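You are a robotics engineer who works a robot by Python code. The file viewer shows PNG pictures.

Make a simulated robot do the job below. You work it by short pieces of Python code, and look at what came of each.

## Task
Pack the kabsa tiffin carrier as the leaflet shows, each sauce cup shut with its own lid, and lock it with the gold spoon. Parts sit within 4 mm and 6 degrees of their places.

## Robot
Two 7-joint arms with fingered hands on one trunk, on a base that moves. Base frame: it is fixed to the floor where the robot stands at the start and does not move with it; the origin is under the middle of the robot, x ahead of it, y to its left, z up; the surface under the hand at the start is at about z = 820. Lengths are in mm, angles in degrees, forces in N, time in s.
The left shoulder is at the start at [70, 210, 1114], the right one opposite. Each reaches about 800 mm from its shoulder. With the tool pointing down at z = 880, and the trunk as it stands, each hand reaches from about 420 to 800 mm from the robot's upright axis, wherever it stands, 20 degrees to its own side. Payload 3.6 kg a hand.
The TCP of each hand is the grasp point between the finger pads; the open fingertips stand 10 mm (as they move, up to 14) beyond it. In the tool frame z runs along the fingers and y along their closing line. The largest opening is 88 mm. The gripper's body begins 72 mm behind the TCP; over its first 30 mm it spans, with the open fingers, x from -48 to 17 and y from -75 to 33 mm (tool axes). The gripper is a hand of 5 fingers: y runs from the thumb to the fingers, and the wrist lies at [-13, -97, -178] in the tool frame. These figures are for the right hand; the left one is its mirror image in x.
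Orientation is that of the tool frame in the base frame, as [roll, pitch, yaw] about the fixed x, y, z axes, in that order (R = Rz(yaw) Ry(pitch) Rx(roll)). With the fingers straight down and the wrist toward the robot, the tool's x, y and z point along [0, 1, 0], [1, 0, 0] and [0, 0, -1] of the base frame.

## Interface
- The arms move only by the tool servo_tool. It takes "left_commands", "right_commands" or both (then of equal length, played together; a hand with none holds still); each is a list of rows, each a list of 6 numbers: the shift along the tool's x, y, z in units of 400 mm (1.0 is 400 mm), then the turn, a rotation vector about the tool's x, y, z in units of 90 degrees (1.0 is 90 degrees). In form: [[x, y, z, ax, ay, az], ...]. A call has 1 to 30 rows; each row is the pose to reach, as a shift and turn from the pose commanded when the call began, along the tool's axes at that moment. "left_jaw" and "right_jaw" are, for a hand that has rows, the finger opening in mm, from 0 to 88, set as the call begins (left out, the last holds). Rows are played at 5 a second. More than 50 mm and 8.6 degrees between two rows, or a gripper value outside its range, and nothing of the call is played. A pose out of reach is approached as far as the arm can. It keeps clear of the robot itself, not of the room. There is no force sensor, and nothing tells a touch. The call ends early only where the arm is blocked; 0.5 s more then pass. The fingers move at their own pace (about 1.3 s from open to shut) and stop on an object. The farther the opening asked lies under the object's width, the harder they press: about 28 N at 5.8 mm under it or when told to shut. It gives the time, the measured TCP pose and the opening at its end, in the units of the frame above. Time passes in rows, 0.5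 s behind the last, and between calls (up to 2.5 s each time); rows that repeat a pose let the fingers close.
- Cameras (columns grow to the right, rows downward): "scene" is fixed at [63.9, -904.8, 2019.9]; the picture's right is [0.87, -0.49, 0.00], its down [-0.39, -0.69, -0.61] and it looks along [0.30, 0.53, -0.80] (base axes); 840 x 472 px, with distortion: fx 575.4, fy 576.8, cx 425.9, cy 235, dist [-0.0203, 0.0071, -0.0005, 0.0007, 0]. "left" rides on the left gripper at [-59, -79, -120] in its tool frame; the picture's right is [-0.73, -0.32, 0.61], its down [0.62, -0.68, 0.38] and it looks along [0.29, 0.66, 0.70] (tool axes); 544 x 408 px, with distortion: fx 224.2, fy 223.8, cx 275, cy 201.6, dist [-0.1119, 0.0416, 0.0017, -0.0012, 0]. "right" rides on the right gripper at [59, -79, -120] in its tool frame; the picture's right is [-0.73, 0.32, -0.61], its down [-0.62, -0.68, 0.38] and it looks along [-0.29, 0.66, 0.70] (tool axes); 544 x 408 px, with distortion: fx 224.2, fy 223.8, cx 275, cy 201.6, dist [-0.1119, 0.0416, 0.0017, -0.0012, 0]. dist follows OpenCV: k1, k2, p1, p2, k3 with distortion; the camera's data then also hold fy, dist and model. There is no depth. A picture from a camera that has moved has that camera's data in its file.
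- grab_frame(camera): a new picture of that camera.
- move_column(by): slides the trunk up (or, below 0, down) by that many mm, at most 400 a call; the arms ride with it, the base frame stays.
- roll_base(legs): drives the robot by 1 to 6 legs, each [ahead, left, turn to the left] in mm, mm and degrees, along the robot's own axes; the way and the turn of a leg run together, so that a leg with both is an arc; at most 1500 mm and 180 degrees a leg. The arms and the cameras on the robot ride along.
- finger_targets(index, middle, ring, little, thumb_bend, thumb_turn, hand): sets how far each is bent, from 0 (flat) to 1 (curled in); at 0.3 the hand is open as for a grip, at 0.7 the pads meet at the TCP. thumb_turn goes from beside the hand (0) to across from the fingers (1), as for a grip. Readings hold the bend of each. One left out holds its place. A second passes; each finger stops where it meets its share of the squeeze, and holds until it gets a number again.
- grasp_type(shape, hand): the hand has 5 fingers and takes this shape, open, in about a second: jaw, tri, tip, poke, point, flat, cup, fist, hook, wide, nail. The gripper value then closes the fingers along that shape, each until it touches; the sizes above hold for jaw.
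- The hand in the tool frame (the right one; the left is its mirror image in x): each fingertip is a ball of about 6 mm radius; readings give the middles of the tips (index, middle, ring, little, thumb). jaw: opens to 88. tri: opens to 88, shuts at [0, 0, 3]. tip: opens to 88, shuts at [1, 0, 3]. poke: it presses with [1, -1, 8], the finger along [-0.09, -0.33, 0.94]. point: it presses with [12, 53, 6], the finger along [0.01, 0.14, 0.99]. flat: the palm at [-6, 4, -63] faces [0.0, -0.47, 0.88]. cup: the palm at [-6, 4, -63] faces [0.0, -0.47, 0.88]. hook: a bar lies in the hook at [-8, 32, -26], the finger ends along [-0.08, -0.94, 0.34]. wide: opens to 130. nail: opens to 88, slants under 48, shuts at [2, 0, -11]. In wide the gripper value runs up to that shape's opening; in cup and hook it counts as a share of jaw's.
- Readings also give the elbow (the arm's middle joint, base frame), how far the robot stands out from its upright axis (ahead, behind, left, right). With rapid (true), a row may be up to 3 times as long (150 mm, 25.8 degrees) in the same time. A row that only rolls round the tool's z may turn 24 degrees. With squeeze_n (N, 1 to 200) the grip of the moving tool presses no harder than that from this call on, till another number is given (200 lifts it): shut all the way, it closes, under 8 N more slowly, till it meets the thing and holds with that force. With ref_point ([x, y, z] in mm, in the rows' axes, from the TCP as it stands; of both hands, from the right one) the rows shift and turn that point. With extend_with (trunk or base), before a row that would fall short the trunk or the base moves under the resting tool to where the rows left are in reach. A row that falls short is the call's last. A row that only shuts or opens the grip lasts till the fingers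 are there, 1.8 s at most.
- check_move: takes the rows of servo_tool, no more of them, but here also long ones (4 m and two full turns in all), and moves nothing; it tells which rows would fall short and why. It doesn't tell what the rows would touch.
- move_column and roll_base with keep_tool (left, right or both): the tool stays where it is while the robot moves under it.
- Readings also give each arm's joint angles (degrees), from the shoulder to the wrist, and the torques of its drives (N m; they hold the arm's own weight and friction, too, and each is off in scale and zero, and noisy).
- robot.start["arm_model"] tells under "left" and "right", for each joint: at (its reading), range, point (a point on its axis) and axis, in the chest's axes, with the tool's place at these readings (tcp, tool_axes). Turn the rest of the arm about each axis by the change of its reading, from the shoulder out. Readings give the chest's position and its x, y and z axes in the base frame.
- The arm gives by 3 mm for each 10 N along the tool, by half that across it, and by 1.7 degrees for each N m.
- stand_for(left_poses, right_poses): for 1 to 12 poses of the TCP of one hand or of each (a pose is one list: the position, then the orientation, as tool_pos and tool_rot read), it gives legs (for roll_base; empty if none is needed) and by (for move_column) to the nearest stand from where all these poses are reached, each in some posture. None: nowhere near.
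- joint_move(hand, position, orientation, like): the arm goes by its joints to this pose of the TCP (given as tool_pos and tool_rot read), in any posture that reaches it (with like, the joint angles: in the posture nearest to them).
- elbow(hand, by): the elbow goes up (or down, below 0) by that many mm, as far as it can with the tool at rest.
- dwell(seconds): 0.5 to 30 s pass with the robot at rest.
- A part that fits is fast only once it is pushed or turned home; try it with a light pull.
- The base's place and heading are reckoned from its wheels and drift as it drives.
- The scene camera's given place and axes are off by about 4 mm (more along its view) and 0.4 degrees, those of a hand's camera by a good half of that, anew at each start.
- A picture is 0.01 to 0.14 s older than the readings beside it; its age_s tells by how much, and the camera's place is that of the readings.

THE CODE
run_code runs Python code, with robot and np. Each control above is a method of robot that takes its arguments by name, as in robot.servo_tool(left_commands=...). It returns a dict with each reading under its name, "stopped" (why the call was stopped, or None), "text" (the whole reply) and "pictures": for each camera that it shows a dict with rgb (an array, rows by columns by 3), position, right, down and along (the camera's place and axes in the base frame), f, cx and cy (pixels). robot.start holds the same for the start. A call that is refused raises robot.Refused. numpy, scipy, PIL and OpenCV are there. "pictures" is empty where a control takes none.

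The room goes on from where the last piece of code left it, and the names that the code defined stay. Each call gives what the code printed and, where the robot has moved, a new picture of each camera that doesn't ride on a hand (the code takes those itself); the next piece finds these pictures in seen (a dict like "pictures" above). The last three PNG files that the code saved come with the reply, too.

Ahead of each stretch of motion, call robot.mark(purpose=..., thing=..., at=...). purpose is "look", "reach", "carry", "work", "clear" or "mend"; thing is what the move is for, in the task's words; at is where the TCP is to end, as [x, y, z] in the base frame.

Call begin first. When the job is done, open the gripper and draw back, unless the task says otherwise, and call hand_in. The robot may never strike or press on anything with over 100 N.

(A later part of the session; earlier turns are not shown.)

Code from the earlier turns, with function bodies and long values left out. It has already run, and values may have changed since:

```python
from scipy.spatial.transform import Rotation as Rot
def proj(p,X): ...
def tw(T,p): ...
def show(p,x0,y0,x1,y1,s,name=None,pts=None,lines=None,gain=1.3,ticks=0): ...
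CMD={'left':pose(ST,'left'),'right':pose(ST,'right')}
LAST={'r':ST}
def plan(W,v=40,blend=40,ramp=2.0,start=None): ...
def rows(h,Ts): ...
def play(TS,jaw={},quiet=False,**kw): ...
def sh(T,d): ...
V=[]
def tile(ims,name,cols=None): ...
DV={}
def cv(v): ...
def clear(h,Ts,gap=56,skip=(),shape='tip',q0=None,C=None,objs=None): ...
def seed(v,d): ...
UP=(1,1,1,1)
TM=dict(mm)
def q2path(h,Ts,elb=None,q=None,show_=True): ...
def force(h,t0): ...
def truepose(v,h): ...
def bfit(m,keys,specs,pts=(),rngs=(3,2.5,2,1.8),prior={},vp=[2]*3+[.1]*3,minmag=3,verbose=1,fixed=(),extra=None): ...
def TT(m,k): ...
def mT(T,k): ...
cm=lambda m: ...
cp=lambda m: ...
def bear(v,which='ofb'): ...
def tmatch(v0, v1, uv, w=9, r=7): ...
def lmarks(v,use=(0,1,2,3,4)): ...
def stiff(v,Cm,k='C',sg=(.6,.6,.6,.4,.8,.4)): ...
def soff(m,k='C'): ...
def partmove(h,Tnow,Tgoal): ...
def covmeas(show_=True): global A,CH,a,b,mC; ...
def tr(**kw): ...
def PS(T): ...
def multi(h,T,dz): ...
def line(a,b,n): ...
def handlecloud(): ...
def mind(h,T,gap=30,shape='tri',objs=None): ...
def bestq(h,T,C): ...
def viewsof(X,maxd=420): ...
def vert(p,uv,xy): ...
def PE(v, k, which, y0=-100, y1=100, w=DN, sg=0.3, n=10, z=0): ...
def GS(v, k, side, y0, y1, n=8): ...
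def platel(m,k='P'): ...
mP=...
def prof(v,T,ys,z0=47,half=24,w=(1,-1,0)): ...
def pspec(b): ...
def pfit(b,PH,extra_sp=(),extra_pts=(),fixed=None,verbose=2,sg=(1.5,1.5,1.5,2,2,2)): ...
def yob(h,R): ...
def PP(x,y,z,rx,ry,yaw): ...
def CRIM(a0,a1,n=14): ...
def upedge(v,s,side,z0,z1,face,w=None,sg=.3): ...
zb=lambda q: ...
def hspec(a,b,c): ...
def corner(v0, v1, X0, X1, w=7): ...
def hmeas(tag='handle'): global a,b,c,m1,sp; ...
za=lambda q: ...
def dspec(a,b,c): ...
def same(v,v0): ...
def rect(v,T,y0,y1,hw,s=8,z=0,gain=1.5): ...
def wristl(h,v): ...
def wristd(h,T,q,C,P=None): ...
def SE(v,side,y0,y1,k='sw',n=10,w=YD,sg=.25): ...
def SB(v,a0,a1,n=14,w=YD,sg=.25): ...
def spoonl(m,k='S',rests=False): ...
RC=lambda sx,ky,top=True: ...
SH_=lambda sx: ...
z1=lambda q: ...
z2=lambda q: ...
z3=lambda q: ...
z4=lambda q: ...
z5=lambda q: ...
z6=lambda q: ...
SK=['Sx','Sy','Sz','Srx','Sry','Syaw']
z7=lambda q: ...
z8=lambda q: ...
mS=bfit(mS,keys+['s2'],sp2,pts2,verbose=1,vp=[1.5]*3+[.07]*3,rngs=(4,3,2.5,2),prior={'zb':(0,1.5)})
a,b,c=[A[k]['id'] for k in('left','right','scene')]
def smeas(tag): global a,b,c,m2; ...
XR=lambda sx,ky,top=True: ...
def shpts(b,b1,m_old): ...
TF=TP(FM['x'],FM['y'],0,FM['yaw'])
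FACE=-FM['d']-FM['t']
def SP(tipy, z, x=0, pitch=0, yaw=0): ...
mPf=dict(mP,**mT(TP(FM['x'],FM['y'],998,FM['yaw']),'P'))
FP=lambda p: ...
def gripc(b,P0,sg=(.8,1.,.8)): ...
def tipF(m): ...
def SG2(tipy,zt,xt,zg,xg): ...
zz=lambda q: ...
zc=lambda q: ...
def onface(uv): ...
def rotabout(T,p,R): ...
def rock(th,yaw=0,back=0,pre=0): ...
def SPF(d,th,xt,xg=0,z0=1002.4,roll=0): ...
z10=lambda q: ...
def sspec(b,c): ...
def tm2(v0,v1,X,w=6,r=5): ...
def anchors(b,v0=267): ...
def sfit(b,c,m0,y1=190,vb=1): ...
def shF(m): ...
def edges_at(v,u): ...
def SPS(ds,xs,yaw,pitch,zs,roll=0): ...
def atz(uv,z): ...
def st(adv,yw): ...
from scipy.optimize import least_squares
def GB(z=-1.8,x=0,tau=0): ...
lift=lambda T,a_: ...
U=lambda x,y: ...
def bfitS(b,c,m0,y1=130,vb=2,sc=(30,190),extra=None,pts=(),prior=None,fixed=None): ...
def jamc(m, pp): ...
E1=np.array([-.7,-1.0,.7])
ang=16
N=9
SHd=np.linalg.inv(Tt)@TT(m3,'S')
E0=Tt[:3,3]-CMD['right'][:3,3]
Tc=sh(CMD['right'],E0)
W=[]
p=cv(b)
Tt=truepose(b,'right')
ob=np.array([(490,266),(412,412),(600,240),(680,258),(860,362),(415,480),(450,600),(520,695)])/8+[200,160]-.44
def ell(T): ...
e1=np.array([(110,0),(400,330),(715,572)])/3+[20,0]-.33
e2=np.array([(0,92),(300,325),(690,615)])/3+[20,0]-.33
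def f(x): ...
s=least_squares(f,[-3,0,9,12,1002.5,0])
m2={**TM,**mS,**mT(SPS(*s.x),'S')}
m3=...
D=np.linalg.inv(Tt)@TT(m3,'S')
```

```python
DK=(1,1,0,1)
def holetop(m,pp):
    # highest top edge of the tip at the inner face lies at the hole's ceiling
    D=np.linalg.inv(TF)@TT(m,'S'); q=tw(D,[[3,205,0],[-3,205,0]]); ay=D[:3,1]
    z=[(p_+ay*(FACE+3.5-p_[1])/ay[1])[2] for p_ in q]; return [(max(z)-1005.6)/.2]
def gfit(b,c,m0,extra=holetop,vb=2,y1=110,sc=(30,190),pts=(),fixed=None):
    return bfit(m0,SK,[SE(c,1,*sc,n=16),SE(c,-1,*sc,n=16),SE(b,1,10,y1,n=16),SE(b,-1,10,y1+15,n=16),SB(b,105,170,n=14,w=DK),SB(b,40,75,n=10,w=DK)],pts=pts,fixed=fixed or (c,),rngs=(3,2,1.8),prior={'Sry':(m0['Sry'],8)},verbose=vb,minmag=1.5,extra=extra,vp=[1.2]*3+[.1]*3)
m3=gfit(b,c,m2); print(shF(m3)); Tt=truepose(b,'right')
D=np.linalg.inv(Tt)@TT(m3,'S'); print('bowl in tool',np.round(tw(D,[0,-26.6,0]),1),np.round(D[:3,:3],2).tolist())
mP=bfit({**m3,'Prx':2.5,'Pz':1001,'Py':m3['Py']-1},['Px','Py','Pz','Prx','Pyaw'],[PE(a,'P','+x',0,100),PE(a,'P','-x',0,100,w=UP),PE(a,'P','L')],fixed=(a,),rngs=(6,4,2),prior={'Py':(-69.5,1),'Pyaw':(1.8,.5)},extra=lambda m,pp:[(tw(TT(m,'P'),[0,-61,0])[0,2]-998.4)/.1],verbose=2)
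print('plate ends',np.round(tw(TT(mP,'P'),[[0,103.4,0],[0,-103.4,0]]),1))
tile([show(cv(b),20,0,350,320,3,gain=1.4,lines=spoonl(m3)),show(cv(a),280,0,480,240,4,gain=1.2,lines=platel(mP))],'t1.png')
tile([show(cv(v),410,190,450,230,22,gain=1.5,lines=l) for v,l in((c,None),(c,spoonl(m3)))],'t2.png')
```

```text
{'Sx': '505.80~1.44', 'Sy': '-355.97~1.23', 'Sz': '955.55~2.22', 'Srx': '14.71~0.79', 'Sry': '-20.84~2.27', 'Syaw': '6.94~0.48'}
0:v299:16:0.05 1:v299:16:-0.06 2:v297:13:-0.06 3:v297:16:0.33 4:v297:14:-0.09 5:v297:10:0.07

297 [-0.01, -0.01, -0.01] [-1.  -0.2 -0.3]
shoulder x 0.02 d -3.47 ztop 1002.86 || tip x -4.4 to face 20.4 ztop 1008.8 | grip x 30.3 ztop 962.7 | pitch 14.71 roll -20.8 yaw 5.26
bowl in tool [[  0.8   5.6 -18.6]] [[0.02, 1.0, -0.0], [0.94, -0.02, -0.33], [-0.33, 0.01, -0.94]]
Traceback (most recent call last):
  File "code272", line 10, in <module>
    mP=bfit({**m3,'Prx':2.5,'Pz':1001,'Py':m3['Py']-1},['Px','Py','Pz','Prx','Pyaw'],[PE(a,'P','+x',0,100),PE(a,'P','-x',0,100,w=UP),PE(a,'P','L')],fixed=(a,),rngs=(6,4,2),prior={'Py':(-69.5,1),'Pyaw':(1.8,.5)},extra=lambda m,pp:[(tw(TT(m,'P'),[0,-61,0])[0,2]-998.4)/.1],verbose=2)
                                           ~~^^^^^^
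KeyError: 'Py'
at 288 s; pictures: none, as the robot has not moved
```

```python
mP=bfit({**mPf,'Prx':2.5,'Pz':1001,'Py':mPf['Py']-1},['Px','Py','Pz','Prx','Pyaw'],[PE(a,'P','+x',0,100),PE(a,'P','-x',0,100,w=UP),PE(a,'P','L')],fixed=(a,),rngs=(6,4,2),prior={'Py':(-69.5,1),'Pyaw':(1.8,.5)},extra=lambda m,pp:[(tw(TT(m,'P'),[0,-61,0])[0,2]-998.4)/.1],verbose=2)
print('plate ends',np.round(tw(TT(mP,'P'),[[0,103.4,0],[0,-103.4,0]]),1))
tile([show(cv(b),20,0,350,320,3,gain=1.4,lines=spoonl(m3)),show(cv(a),280,0,480,240,4,gain=1.2,lines=platel(mP))],'t1.png')
tile([show(cv(v),410,190,450,230,22,gain=1.5,lines=l) for v,l in((c,None),(c,spoonl(m3)))],'t2.png')
show(cv(b),200,160,340,310,7,gain=2.2,lines=spoonl(m3),pts=tw(Tt,np.array(LAST['r']['right_fingertips'])[[0,1,4]])).save('t3.png')
```

```text
{'Px': '463.18~0.14', 'Py': '-69.09~0.33', 'Pz': '1000.97~0.20', 'Prx': '2.41~0.19', 'Pyaw': '1.83~0.15'}
0:v298:7:-0.09 1:v298:8:-0.05 2:v298:7:-0.01

plate ends [[ 459.9   34.2 1005.3]
 [ 466.5 -172.4  996.6]]
at 288 s; pictures: t1.png, t2.png, t3.png
```

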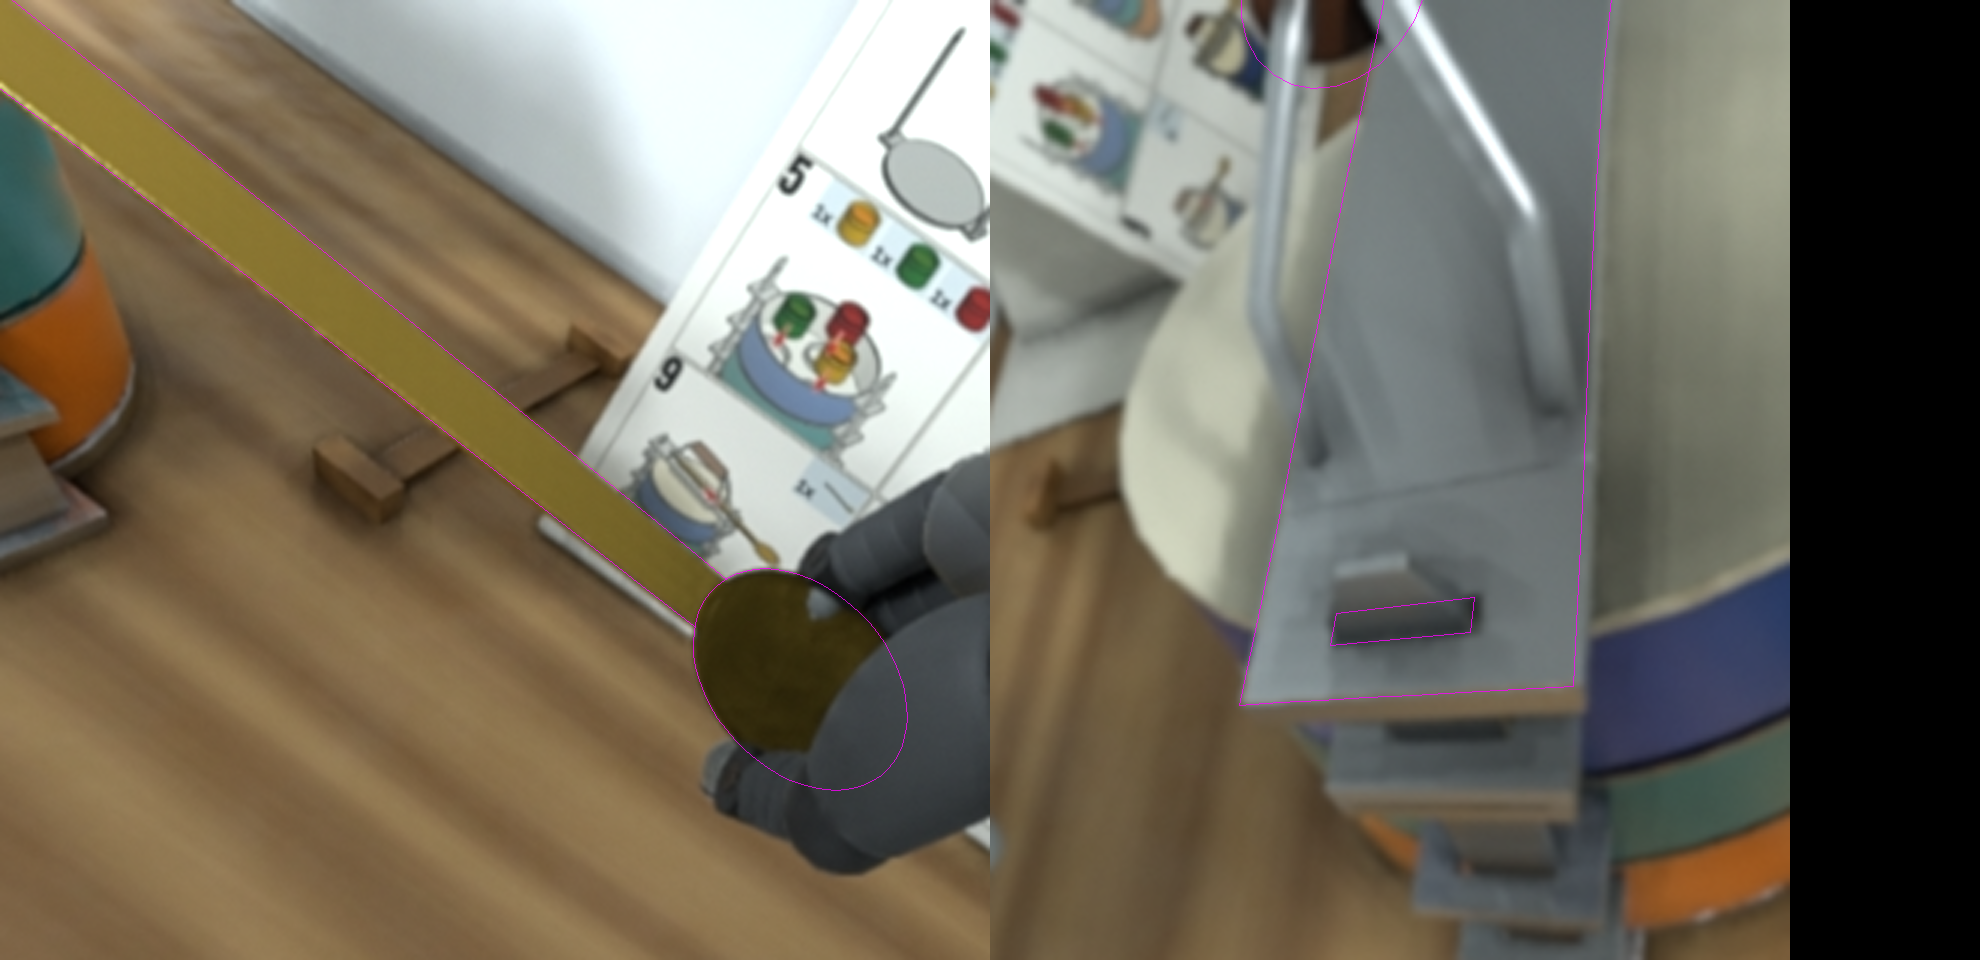

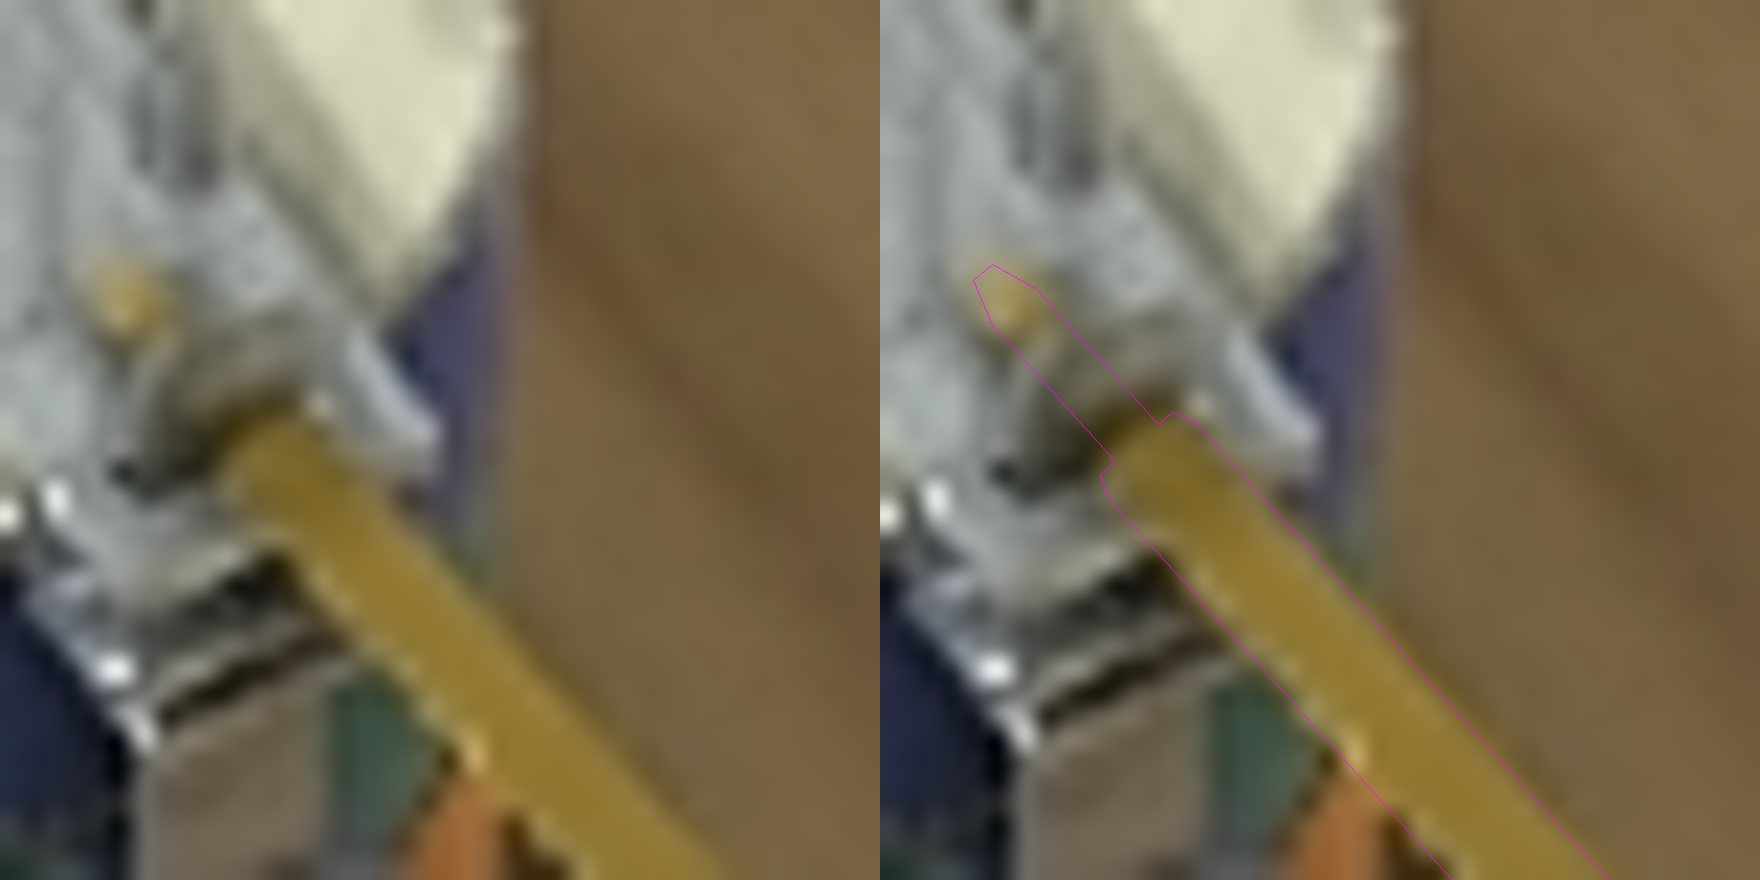

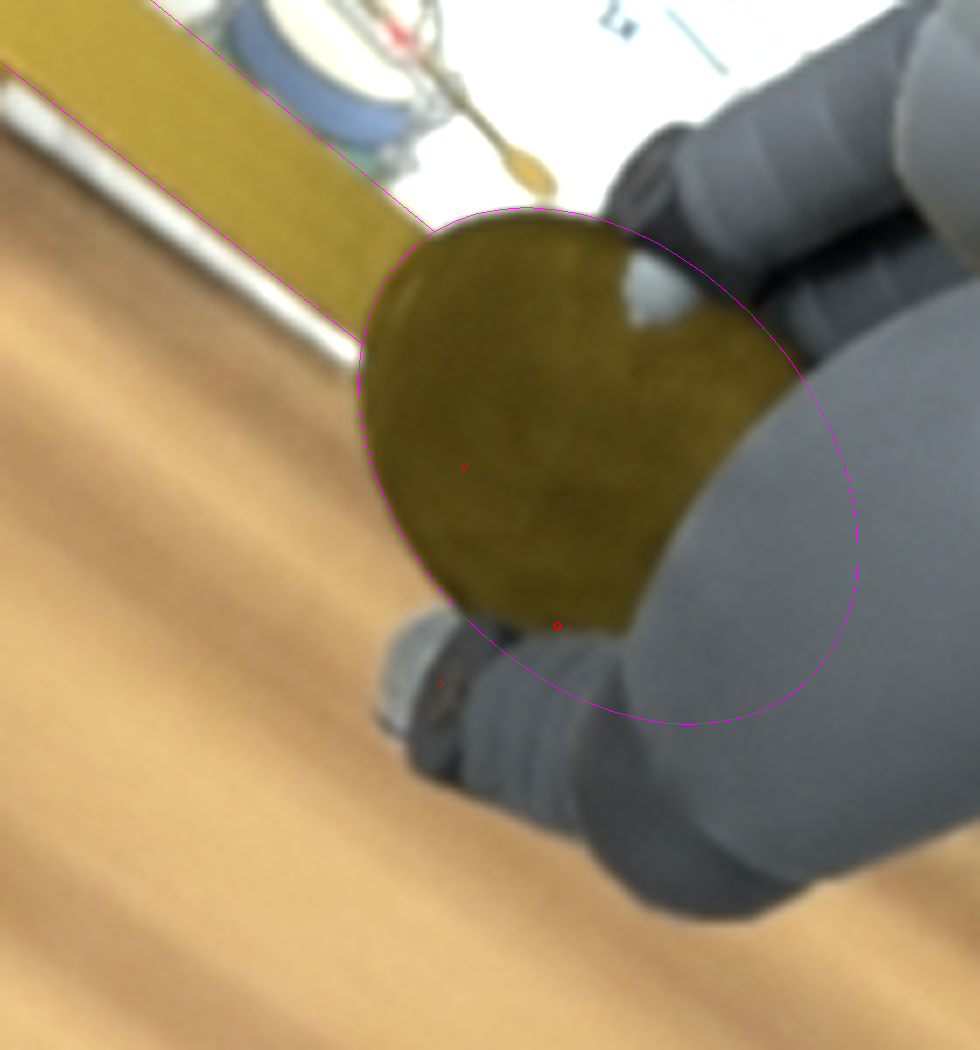

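```python
def par(T):
    D=np.linalg.inv(TF)@T; yw,pt,rl=Rot.from_matrix(D[:3,:3]).as_euler('ZXY',degrees=True); s=tw(D,[0,mS['ys'],0])[0]
    return np.array([s[1]-FACE,s[0],yw,pt,s[2],rl])
print(np.round(par(TT(m3,'S')),2))
mG=dict(m3); SHd=np.linalg.inv(Tt)@TT(m3,'S'); MM=np.linalg.inv(TT(m3,'S'))@CMD['right']
for rl in (0,-6):
    W=[SPS(*x)@MM for x in [(-3.4,0,9,11,1003,-10),(-3.4,0,8,8,1003.2,rl),(20,0,3,4,1004,rl),(80,0,0,1,1003.5,rl),(120,0,0,.6,1003.5,rl),(160,0,0,.4,1003.4,rl),(185.5,0,0,.4,1003.4,rl)]]
    print([np.round(T[:3,3]).tolist() for T in W])
    for el in (None,1300,1350): q2path('right',W,elb=el)
    clear('right',W,12,shape='tri',skip=('spoon',))
    print(robot.check_move(right_commands=rows('right',W))['text'][:500])
print(LAST['r']['right_elbow'])
```

```text
[  -3.5    0.    10.6   13.7 1002.9  -21.5]
[[498.0, -382.0, 944.0], [492.0, -386.0, 958.0], [472.0, -367.0, 974.0], [459.0, -308.0, 985.0], [458.0, -268.0, 987.0], [456.0, -228.0, 987.0], [456.0, -203.0, 987.0]]
75/m41 71/m28 74/m24 71/m18 66/m16 60/m14 56/m12 end [91, 56, -106, 118, 67, -69, 66]
67/m0 64/m4 69/m6 66/m14 62/m18 57/m22 53/m21 end [105, 53, -123, 118, 71, -60, 70]
67/m0 63/m0 66/m0 61/m0 54/m0 49/m4 45/m7 end [118, 45, -140, 118, 75, -49, 74]
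right . . . . . . 18:index/handle
every row is in reach
right fingertips at the last pose, as now bent (base frame): [[463.0, -197.0, 982.0], [455.0, -212.0, 987.0], [470.0, -225.0, 1040.0], [470.0, -235.0, 1044.0], [444.0, -204.0, 989.0]]
[[498.0, -382.0, 944.0], [493.0, -385.0, 957.0], [474.0, -366.0, 973.0], [460.0, -308.0, 984.0], [459.0, -268.0, 986.0], [458.0, -228.0, 986.0], [457.0, -203.0, 986.0]]
75/m41 74/m35 78/m30 74/m22 69/m18 63/m15 59/m13 end [88, 59, -104, 122, 58, -68, 71]
67/m0 67/m0 71/m1 68/m10 64/m15 58/m20 54/m22 end [106, 54, -125, 122, 61, -58, 77]
67/m0 67/m0 71/m0 65/m0 57/m0 50/m2 46/m5 end [119, 46, -142, 122, 63, -48, 84]
right . . . . . . 18:index/handle
every row is in reach
right fingertips at the last pose, as now bent (base frame): [[465.0, -197.0, 982.0], [457.0, -212.0, 986.0], [466.0, -225.0, 1040.0], [466.0, -235.0, 1044.0], [446.0, -204.0, 987.0]]
[157.2, -505.2, 1236.3]
at 288 s; pictures: scene
```

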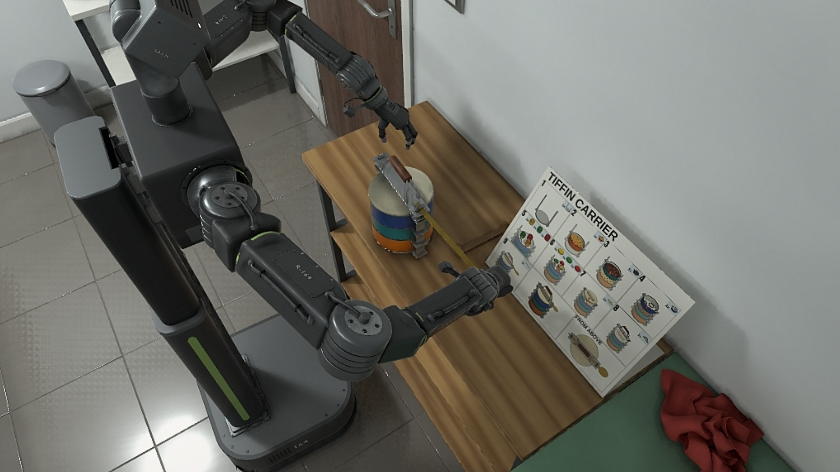

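```python
x0=par(TT(m3,'S')); x1=np.array([-3.3,0.6,10.6,17.3,1003.4,-4.0])
W=[SPS(*(x0+(x1-x0)*t))@MM for t in (.1,.3,.55,.78,.93,1)]
print([np.round(T[:3,3]).tolist() for T in W]); q2path('right',W)
robot.mark(purpose='work',thing='gold spoon: lay its shaft flat before the hole',at=[float(x) for x in W[-1][:3,3]])
play({'right':W}); print(LAST['r']['right_fingertips'])
tq3=np.array(LAST['r']['right_joint torques'])
smeas('rolled'); DV[b]=np.zeros(6); m2={**TM,**mS,**mT(truepose(b,'right')@SHd,'S')}; print(np.round(par(TT(m2,'S')),2))
m3=gfit(b,c,m2); print(np.round(par(TT(m3,'S')),2)); Tt=truepose(b,'right')
D=np.linalg.inv(Tt)@TT(m3,'S'); print('bowl in tool',np.round(tw(D,[0,-26.6,0]),1),np.round(D[:3,:3],2).tolist())
tile([show(cv(b),20,0,350,320,3,gain=1.4,lines=spoonl(m3)),show(cv(a),280,0,480,240,4,gain=1.2)],'t1.png')
tile([show(cv(v),410,190,450,230,22,gain=1.5,lines=l) for v,l in((c,None),(c,spoonl(m3)))],'t2.png')
```

```text
[[506.0, -377.0, 932.0], [505.0, -376.0, 929.0], [503.0, -375.0, 927.0], [502.0, -374.0, 924.0], [502.0, -374.0, 923.0], [501.0, -374.0, 922.0]]
77/m41 75/m42 73/m42 71/m41 69/m38 68/m37 end [80, 68, -105, 82, 111, -44, -6]
t 289.2 stopped None chest [4.6, -1.2, 1261.7]
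  right [ 500.7 -374.3  922.1] err [-0.5 -0.6  0. ] [0.07, -0.1, -0.09] gap 12.5 q [79.0, 69.0, -104.0, 82.0, 110.0, -45.0, -6.0]
[[7.2, 8.3, 1.5], [-7.6, -1.2, -2.5], [-20.7, -4.1, -55.2], [-31.2, -4.8, -59.2], [-0.4, -11.6, 1.3]]
[  -3.5    2.2   10.5   17.4 1004.5   -3.9]
{'Sx': '507.54~1.22', 'Sy': '-352.52~1.28', 'Sz': '943.62~2.72', 'Srx': '17.50~0.80', 'Sry': '-7.64~2.75', 'Syaw': '10.50~0.70'}
0:v302:13:0.01 1:v302:16:0.06 2:v300:16:-0.05 3:v300:16:0.11 4:v300:14:-0.06 5:v300:10:0.02

300 [-0.0, -0.0, 0.01] [ 0.1 -0.   0.1]
[  -3.8    0.4   11.2   17.3 1003.    -8. ]
bowl in tool [[  0.5   6.8 -17.4]] [[0.04, 1.0, -0.01], [0.92, -0.04, -0.39], [-0.39, 0.01, -0.92]]
at 289 s; pictures: scene, t1.png, t2.png
```

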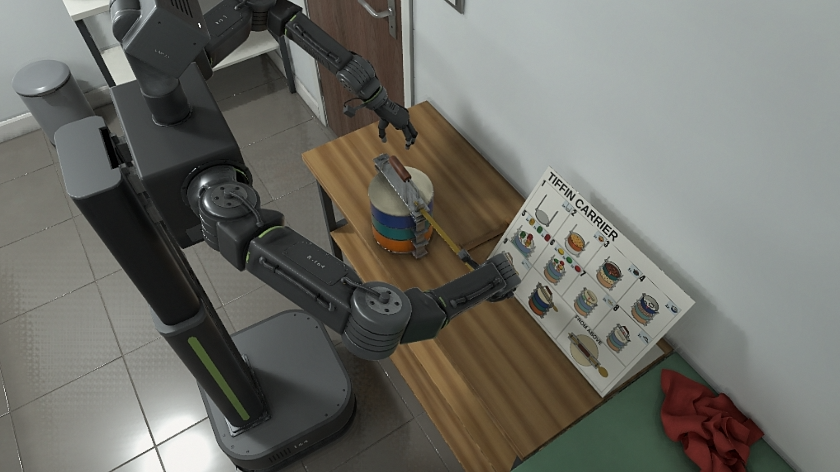

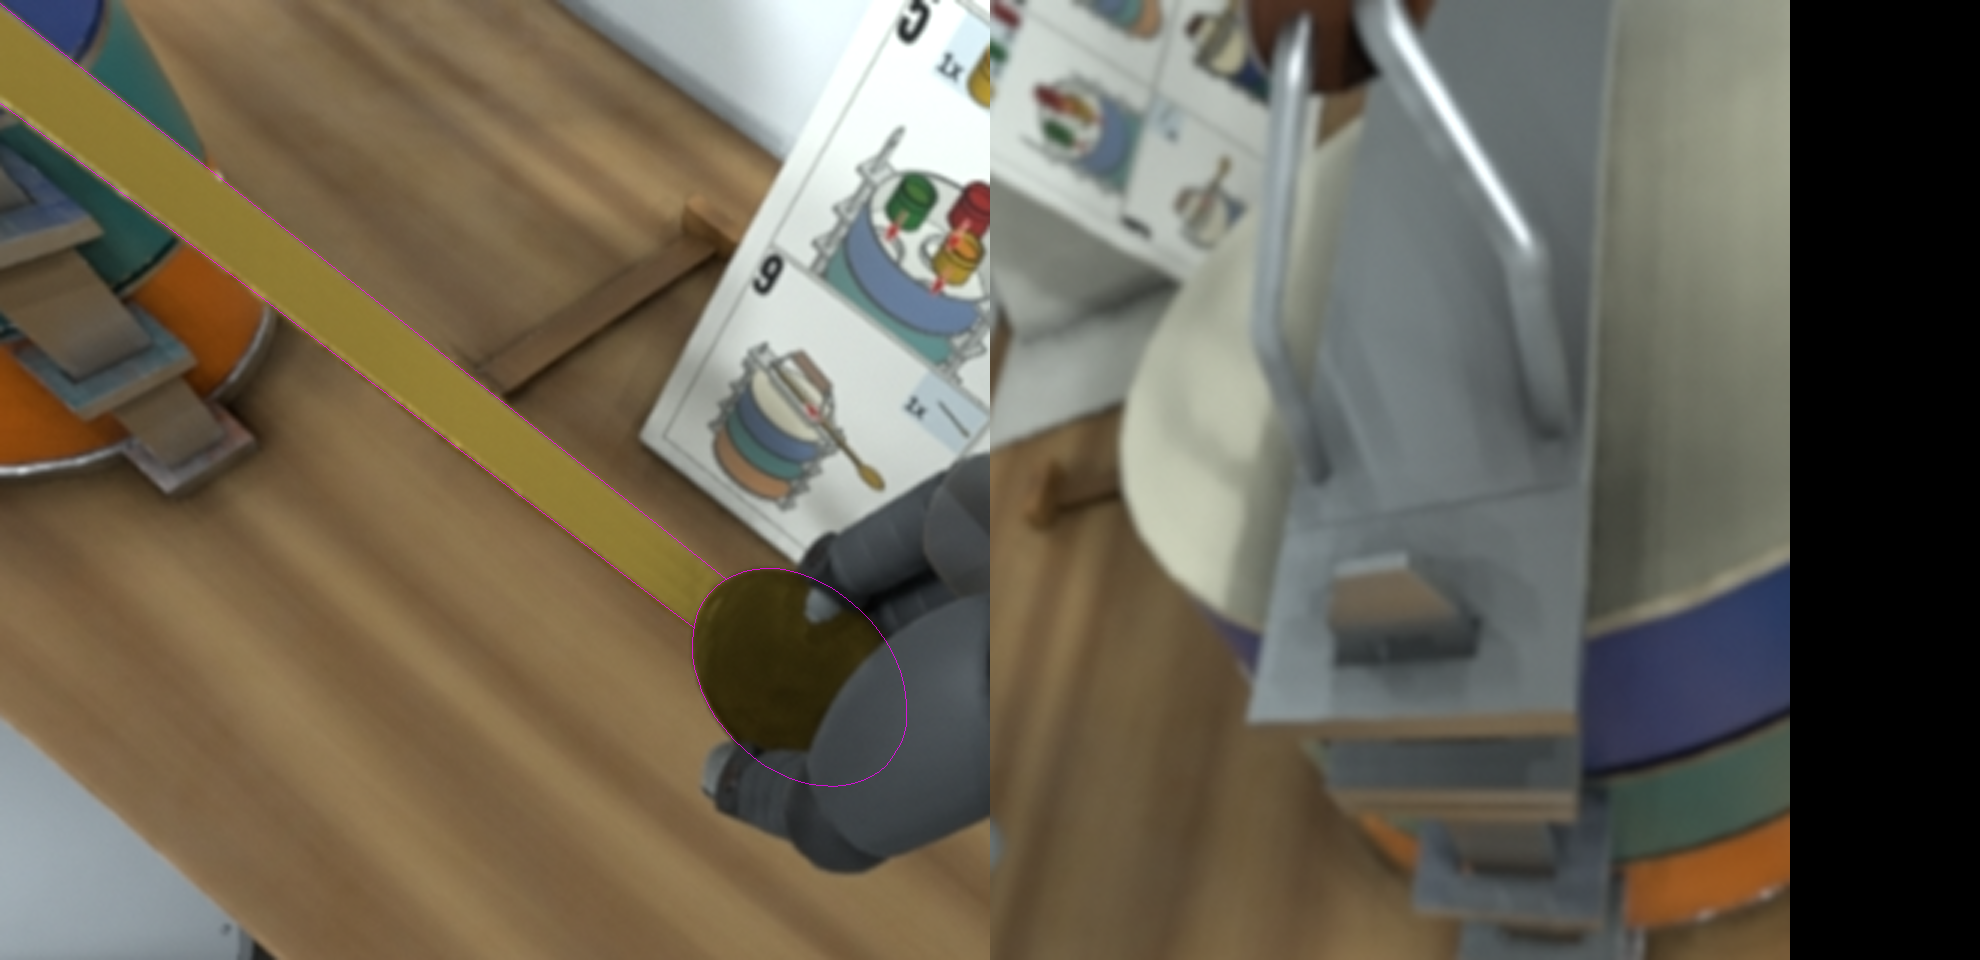

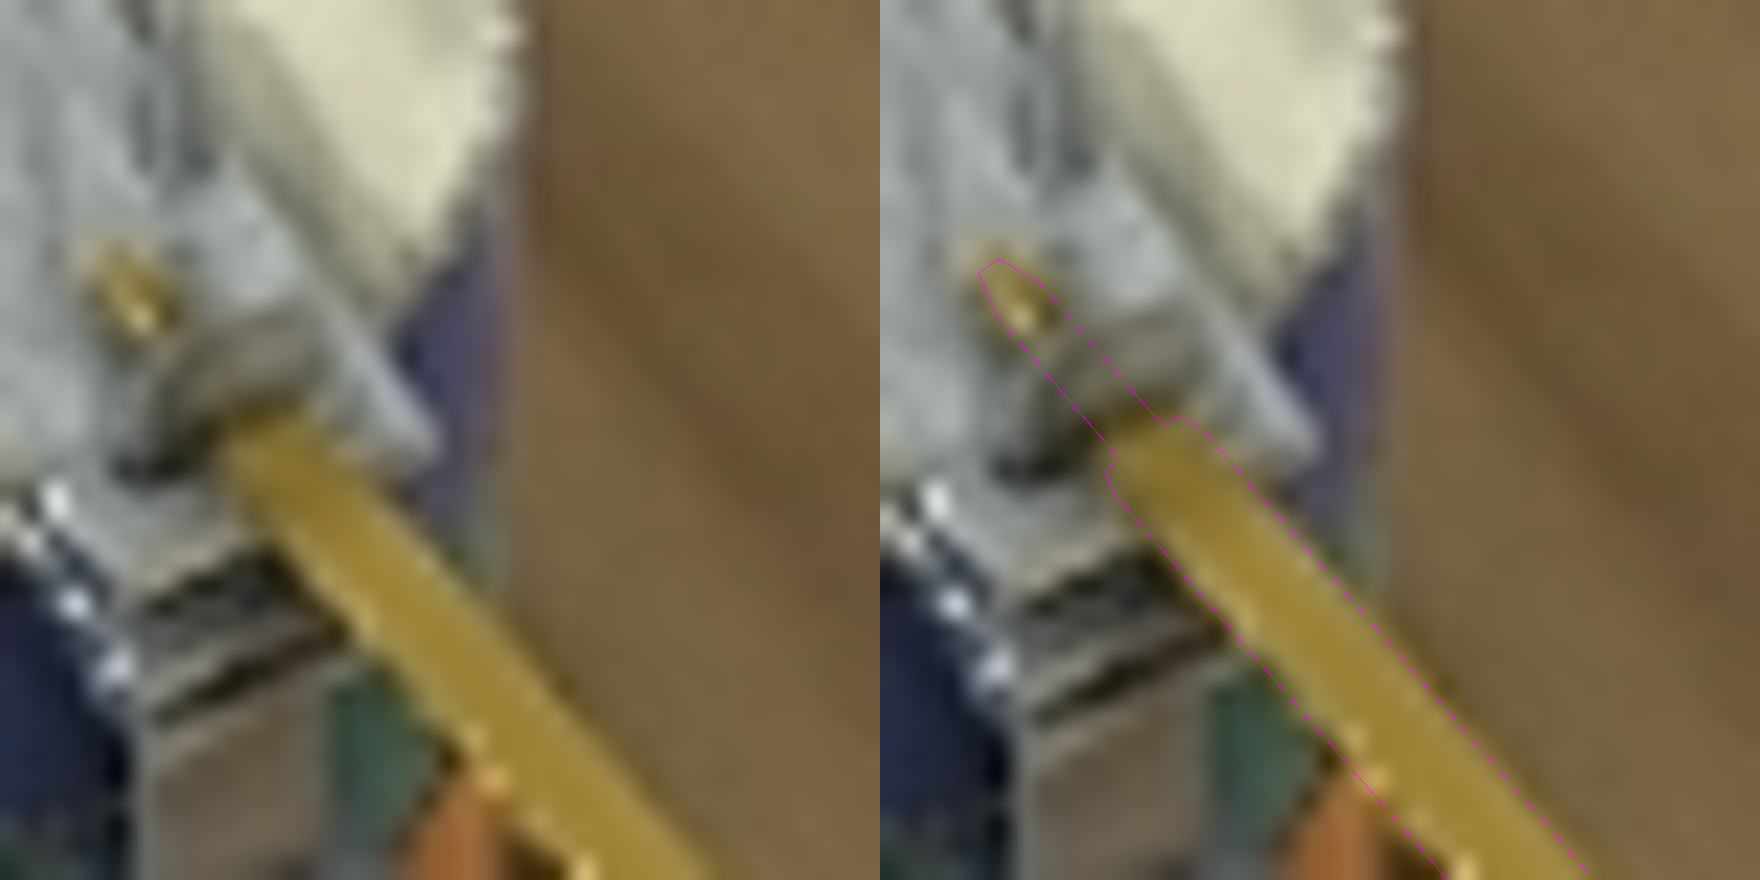

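```python
T0=CMD['right'].copy(); S0=TT(m3,'S'); ay=S0[:3,1]; G0=tw(S0,[0,-26.6,-1.8])[0]
W=[sh(rotabout(T0,G0,Rot.from_rotvec(np.radians(r_)*ay).as_matrix()),d*ay) for d,r_ in [(1.5,1),(3.2,2),(4.8,2),(6.4,2),(8,2)]]
robot.mark(purpose='work',thing='gold spoon: shoulder through the right upright',at=[float(x) for x in W[-1][:3,3]])
SHd=np.linalg.inv(Tt)@S0
play({'right':W}); print(LAST['r']['right_fingertips'],force('right',tq3))
smeas('push'); DV[b]=np.zeros(6); m2={**TM,**mS,**mT(truepose(b,'right')@SHd,'S')}; print(np.round(par(TT(m2,'S')),2))
m3=gfit(b,c,m2,sc=(60,185)); print(np.round(par(TT(m3,'S')),2)); Tt=truepose(b,'right')
D=np.linalg.inv(Tt)@TT(m3,'S'); print('bowl in tool',np.round(tw(D,[0,-26.6,0]),1),np.round(D[:3,:3],2).tolist())
tile([show(cv(v),410,190,450,230,22,gain=1.5,lines=l) for v,l in((c,None),(c,spoonl(m3)))],'t2.png')
```

```text
t 290.7 stopped None chest [3.3, -1.6, 1261.5]
  right [ 498.3 -368.4  923.7] err [-0.8 -1.9 -1.1] [0.01, 0.09, -0.04] gap 12.5 q [80.0, 68.0, -104.0, 82.0, 109.0, -47.0, -4.0]
[[7.2, 8.3, 1.5], [-9.7, -2.7, -1.8], [-20.7, -4.1, -55.2], [-31.2, -4.8, -59.2], [-0.4, -11.6, 1.3]] (array([-1.4,  3.1,  1.8]), array([ 0.3, -1.2,  0.4,  1.6,  0.2, -0.1,  0. ]))
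[   3.1   -1.5   11.1   17.2 1003.9   -5.7]
{'Sx': '507.06~1.09', 'Sy': '-345.58~1.27', 'Sz': '942.65~2.54', 'Srx': '18.37~0.77', 'Sry': '-7.55~2.65', 'Syaw': '10.66~0.74'}
0:v305:14:-0.07 1:v305:16:-0.11 2:v303:16:0.03 3:v303:16:0.03 4:v303:13:-0.04 5:v303:9:-0.00

303 [0.01, 0.0, 0.01] [0.6 0.  0.3]
[   2.1   -0.5   11.5   18.2 1004.9   -8. ]
bowl in tool [[ -0.3   9.1 -14.9]] [[0.04, 1.0, -0.03], [0.9, -0.05, -0.42], [-0.43, -0.01, -0.91]]
at 291 s; pictures: scene, t2.png
```

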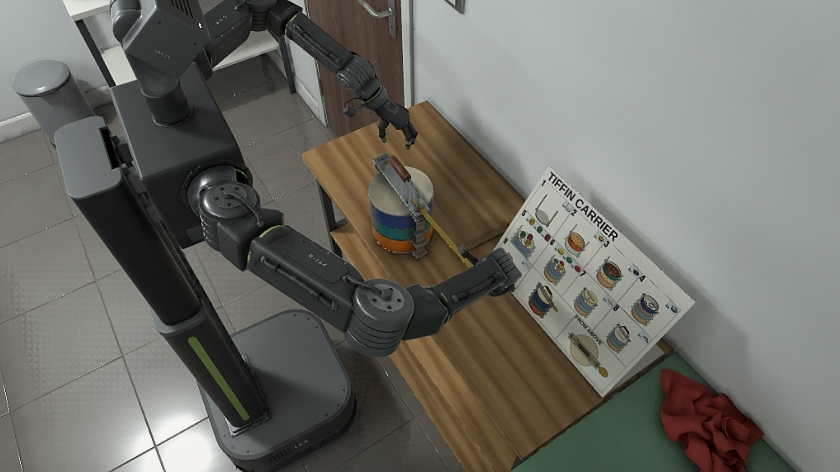

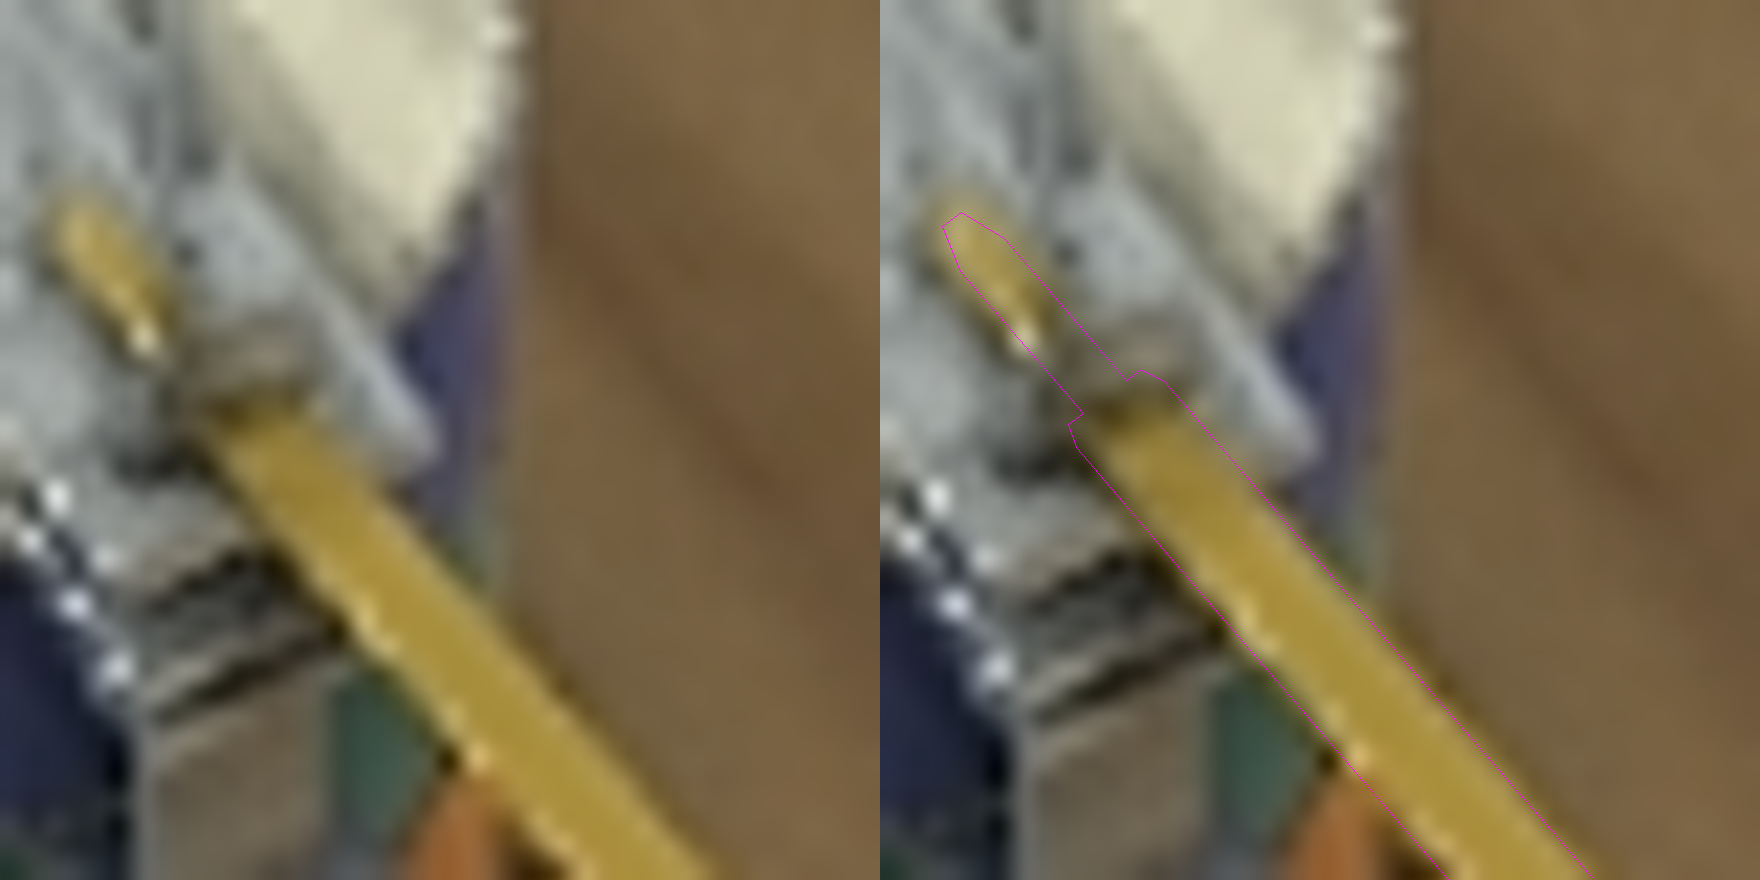

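```python
def SPD(ds,yw,pt,rl,dz=0,xf=0):
    t=np.tan(np.radians(pt)); zf=max(1002.6,min(1002.0+8.9*t,1005.6-3.5*t))+dz
    return SPS(ds,xf-(ds-1.75)*np.tan(np.radians(yw)),yw,pt,zf+ds*t,rl)
print('now by MM',np.round(par(CMD['right']@np.linalg.inv(MM)),1))
K=[SPD(8,7.5,13,-3,.2),SPD(17,3.5,7.5,-2,.3),SPD(34,0.8,3.5,-1.5,.3),SPD(70,0,1.5,-1.5,.2),SPD(120,0,.7,-1.5,.1),SPD(151,0,.5,-1.5,0)]
Wp=plan({'right':[T@MM for T in K]},v=16,blend=12)['right']
for T in Wp: print(np.round(par(T@np.linalg.inv(MM)),1),np.round(tw(np.linalg.inv(TF)@T@np.linalg.inv(MM),[0,0,0])[0]+0,0),end=' '); D_=np.linalg.inv(TF)@T@np.linalg.inv(MM); o=D_[:3,3]; u=D_[:3,1]; print(np.round((o+u*(FACE+1.75-o[1])/u[1])[[0,2]],1))
q2path('right',Wp); clear('right',Wp,12,shape='tri',skip=('spoon',))
print(robot.check_move(right_commands=rows('right',Wp))['text'][:200])
```

```text
now by MM [   4.2   -0.8   10.6   17.3 1005.8   -2. ]
[   4.7   -0.9   10.2   16.8 1005.8   -2.1] [  33. -278.  948.] [  -0.3 1004.9]
[   6.2   -0.9    9.1   15.2 1006.    -2.4] [  30. -278.  954.] [  -0.2 1004.7]
[   8.3   -0.9    7.6   13.2 1006.1   -2.8] [  25. -279.  961.] [  -0.  1004.5]
[  11.6   -0.9    6.1   11.1 1006.    -2.6] [  20. -277.  968.] [   0.1 1004.1]
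[  15.    -0.9    4.5    8.9 1005.9   -2.2] [  15. -276.  975.] [   0.1 1003.8]
[  20.7   -0.8    3.     6.8 1005.6   -1.9] [  10. -271.  982.] [   0.2 1003.3]
[  30.    -0.6    1.5    4.6 1005.2   -1.6] [   5. -263.  989.] [   0.2 1002.9]
[  44.1   -0.3    0.6    3.  1004.9   -1.5] [   2. -249.  995.] [   0.1 1002.7]
[  59.3   -0.1    0.2    2.1 1004.7   -1.5] [   1. -234.  997.] [   0.1 1002.6]
[  74.5   -0.     0.     1.5 1004.6   -1.5] [   0. -219.  999.] [   0.  1002.7]
[  89.8   -0.    -0.     1.2 1004.4   -1.5] [  -0. -204. 1000.] [  -0.  1002.6]
[ 105.1    0.    -0.     0.9 1004.3   -1.5] [   0. -189. 1001.] [   0.  1002.6]
[ 120.4    0.    -0.     0.7 1004.2   -1.5] [   0. -173. 1002.] [   0.  1002.7]
[ 135.7    0.    -0.     0.6 1004.    -1.5] [   0. -158. 1002.] [   0.  1002.6]
[ 147.2   -0.    -0.     0.5 1003.9   -1.5] [  -0. -147. 1002.] [  -0.  1002.6]
[ 151.    -0.     0.     0.5 1003.9   -1.5] [   0. -143. 1002.] [   0.  1002.6]
68/m34 70/m35 72/m35 73/m33 74/m31 75/m29 76/m26 75/m23 74/m21 72/m20 70/m18 69/m17 67/m16 64/m15 63/m15 62/m14 end [91, 62, -105, 118, 66, -67, 61]
right . . . . . . . . . . . . . . . .
every row is in reach
right fingertips at the last pose, as now bent (base frame): [[464.0, -231.0, 983.0], [455.0, -247.0, 989.0], [470.0, -259.0, 1040.0], [470.0, -269.0, 1044.0], [446.0, -238.0, 98
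at 291 s; pictures: scene
```

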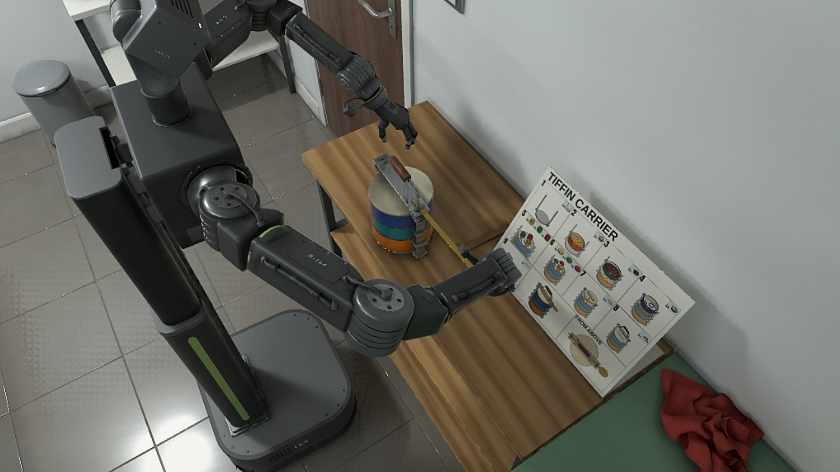

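```python
robot.mark(purpose='work',thing='gold spoon: slide it under the handle to the left upright',at=[float(x) for x in Wp[-1][:3,3]])
play({'right':Wp[:3]}); print(LAST['r']['right_fingertips'],force('right',tq3))
smeas('push2'); DV[b]=np.zeros(6); m2={**TM,**mS,**mT(truepose(b,'right')@SHd,'S')}; print(np.round(par(TT(m2,'S')),2))
m3=gfit(b,c,m2,sc=(70,180)); print(np.round(par(TT(m3,'S')),2)); Tt=truepose(b,'right')
D=np.linalg.inv(Tt)@TT(m3,'S'); print('bowl in tool',np.round(tw(D,[0,-26.6,0]),1),np.round(D[:3,:3],2).tolist())
tile([show(cv(v),405,185,445,225,22,gain=1.5,lines=l) for v,l in((c,None),(c,spoonl(m3)))],'t2.png')
```

```text
t 291.9 stopped None chest [3.0, -1.4, 1261.5]
  right [ 488.1 -373.1  939.7] err [-1.  -4.  -0.6] [0.02, -0.11, -0.24] gap 12.1 q [83.0, 72.0, -106.0, 91.0, 98.0, -46.0, 8.0]
[[6.6, 9.3, 1.7], [-8.4, -1.8, -3.2], [-20.7, -4.1, -55.2], [-31.2, -4.8, -59.2], [-0.4, -11.6, 1.3]] (array([0.1, 2.3, 0.1]), array([ 0.2, -1.1,  0.2,  1. , -0.1,  0. ,  0.1]))
[   8.2   -1.9    8.2   13.  1005.    -6.8]
{'Sx': '496.60~1.17', 'Sy': '-346.58~1.23', 'Sz': '959.43~2.62', 'Srx': '13.72~0.80', 'Sry': '-8.01~2.76', 'Syaw': '8.10~0.53'}
0:v308:15:-0.05 1:v308:16:-0.16 2:v306:16:0.01 3:v306:16:0.09 4:v306:14:-0.06 5:v306:10:0.01

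306 [0.0, -0.0, 0.02] [ 0.4 -0.   0.4]
[   7.5   -1.5    8.4   13.6 1006.2   -8.2]
bowl in tool [[  0.    8.  -16.3]] [[0.04, 1.0, -0.02], [0.91, -0.04, -0.41], [-0.41, -0.0, -0.91]]
at 292 s; pictures: scene, t2.png
```

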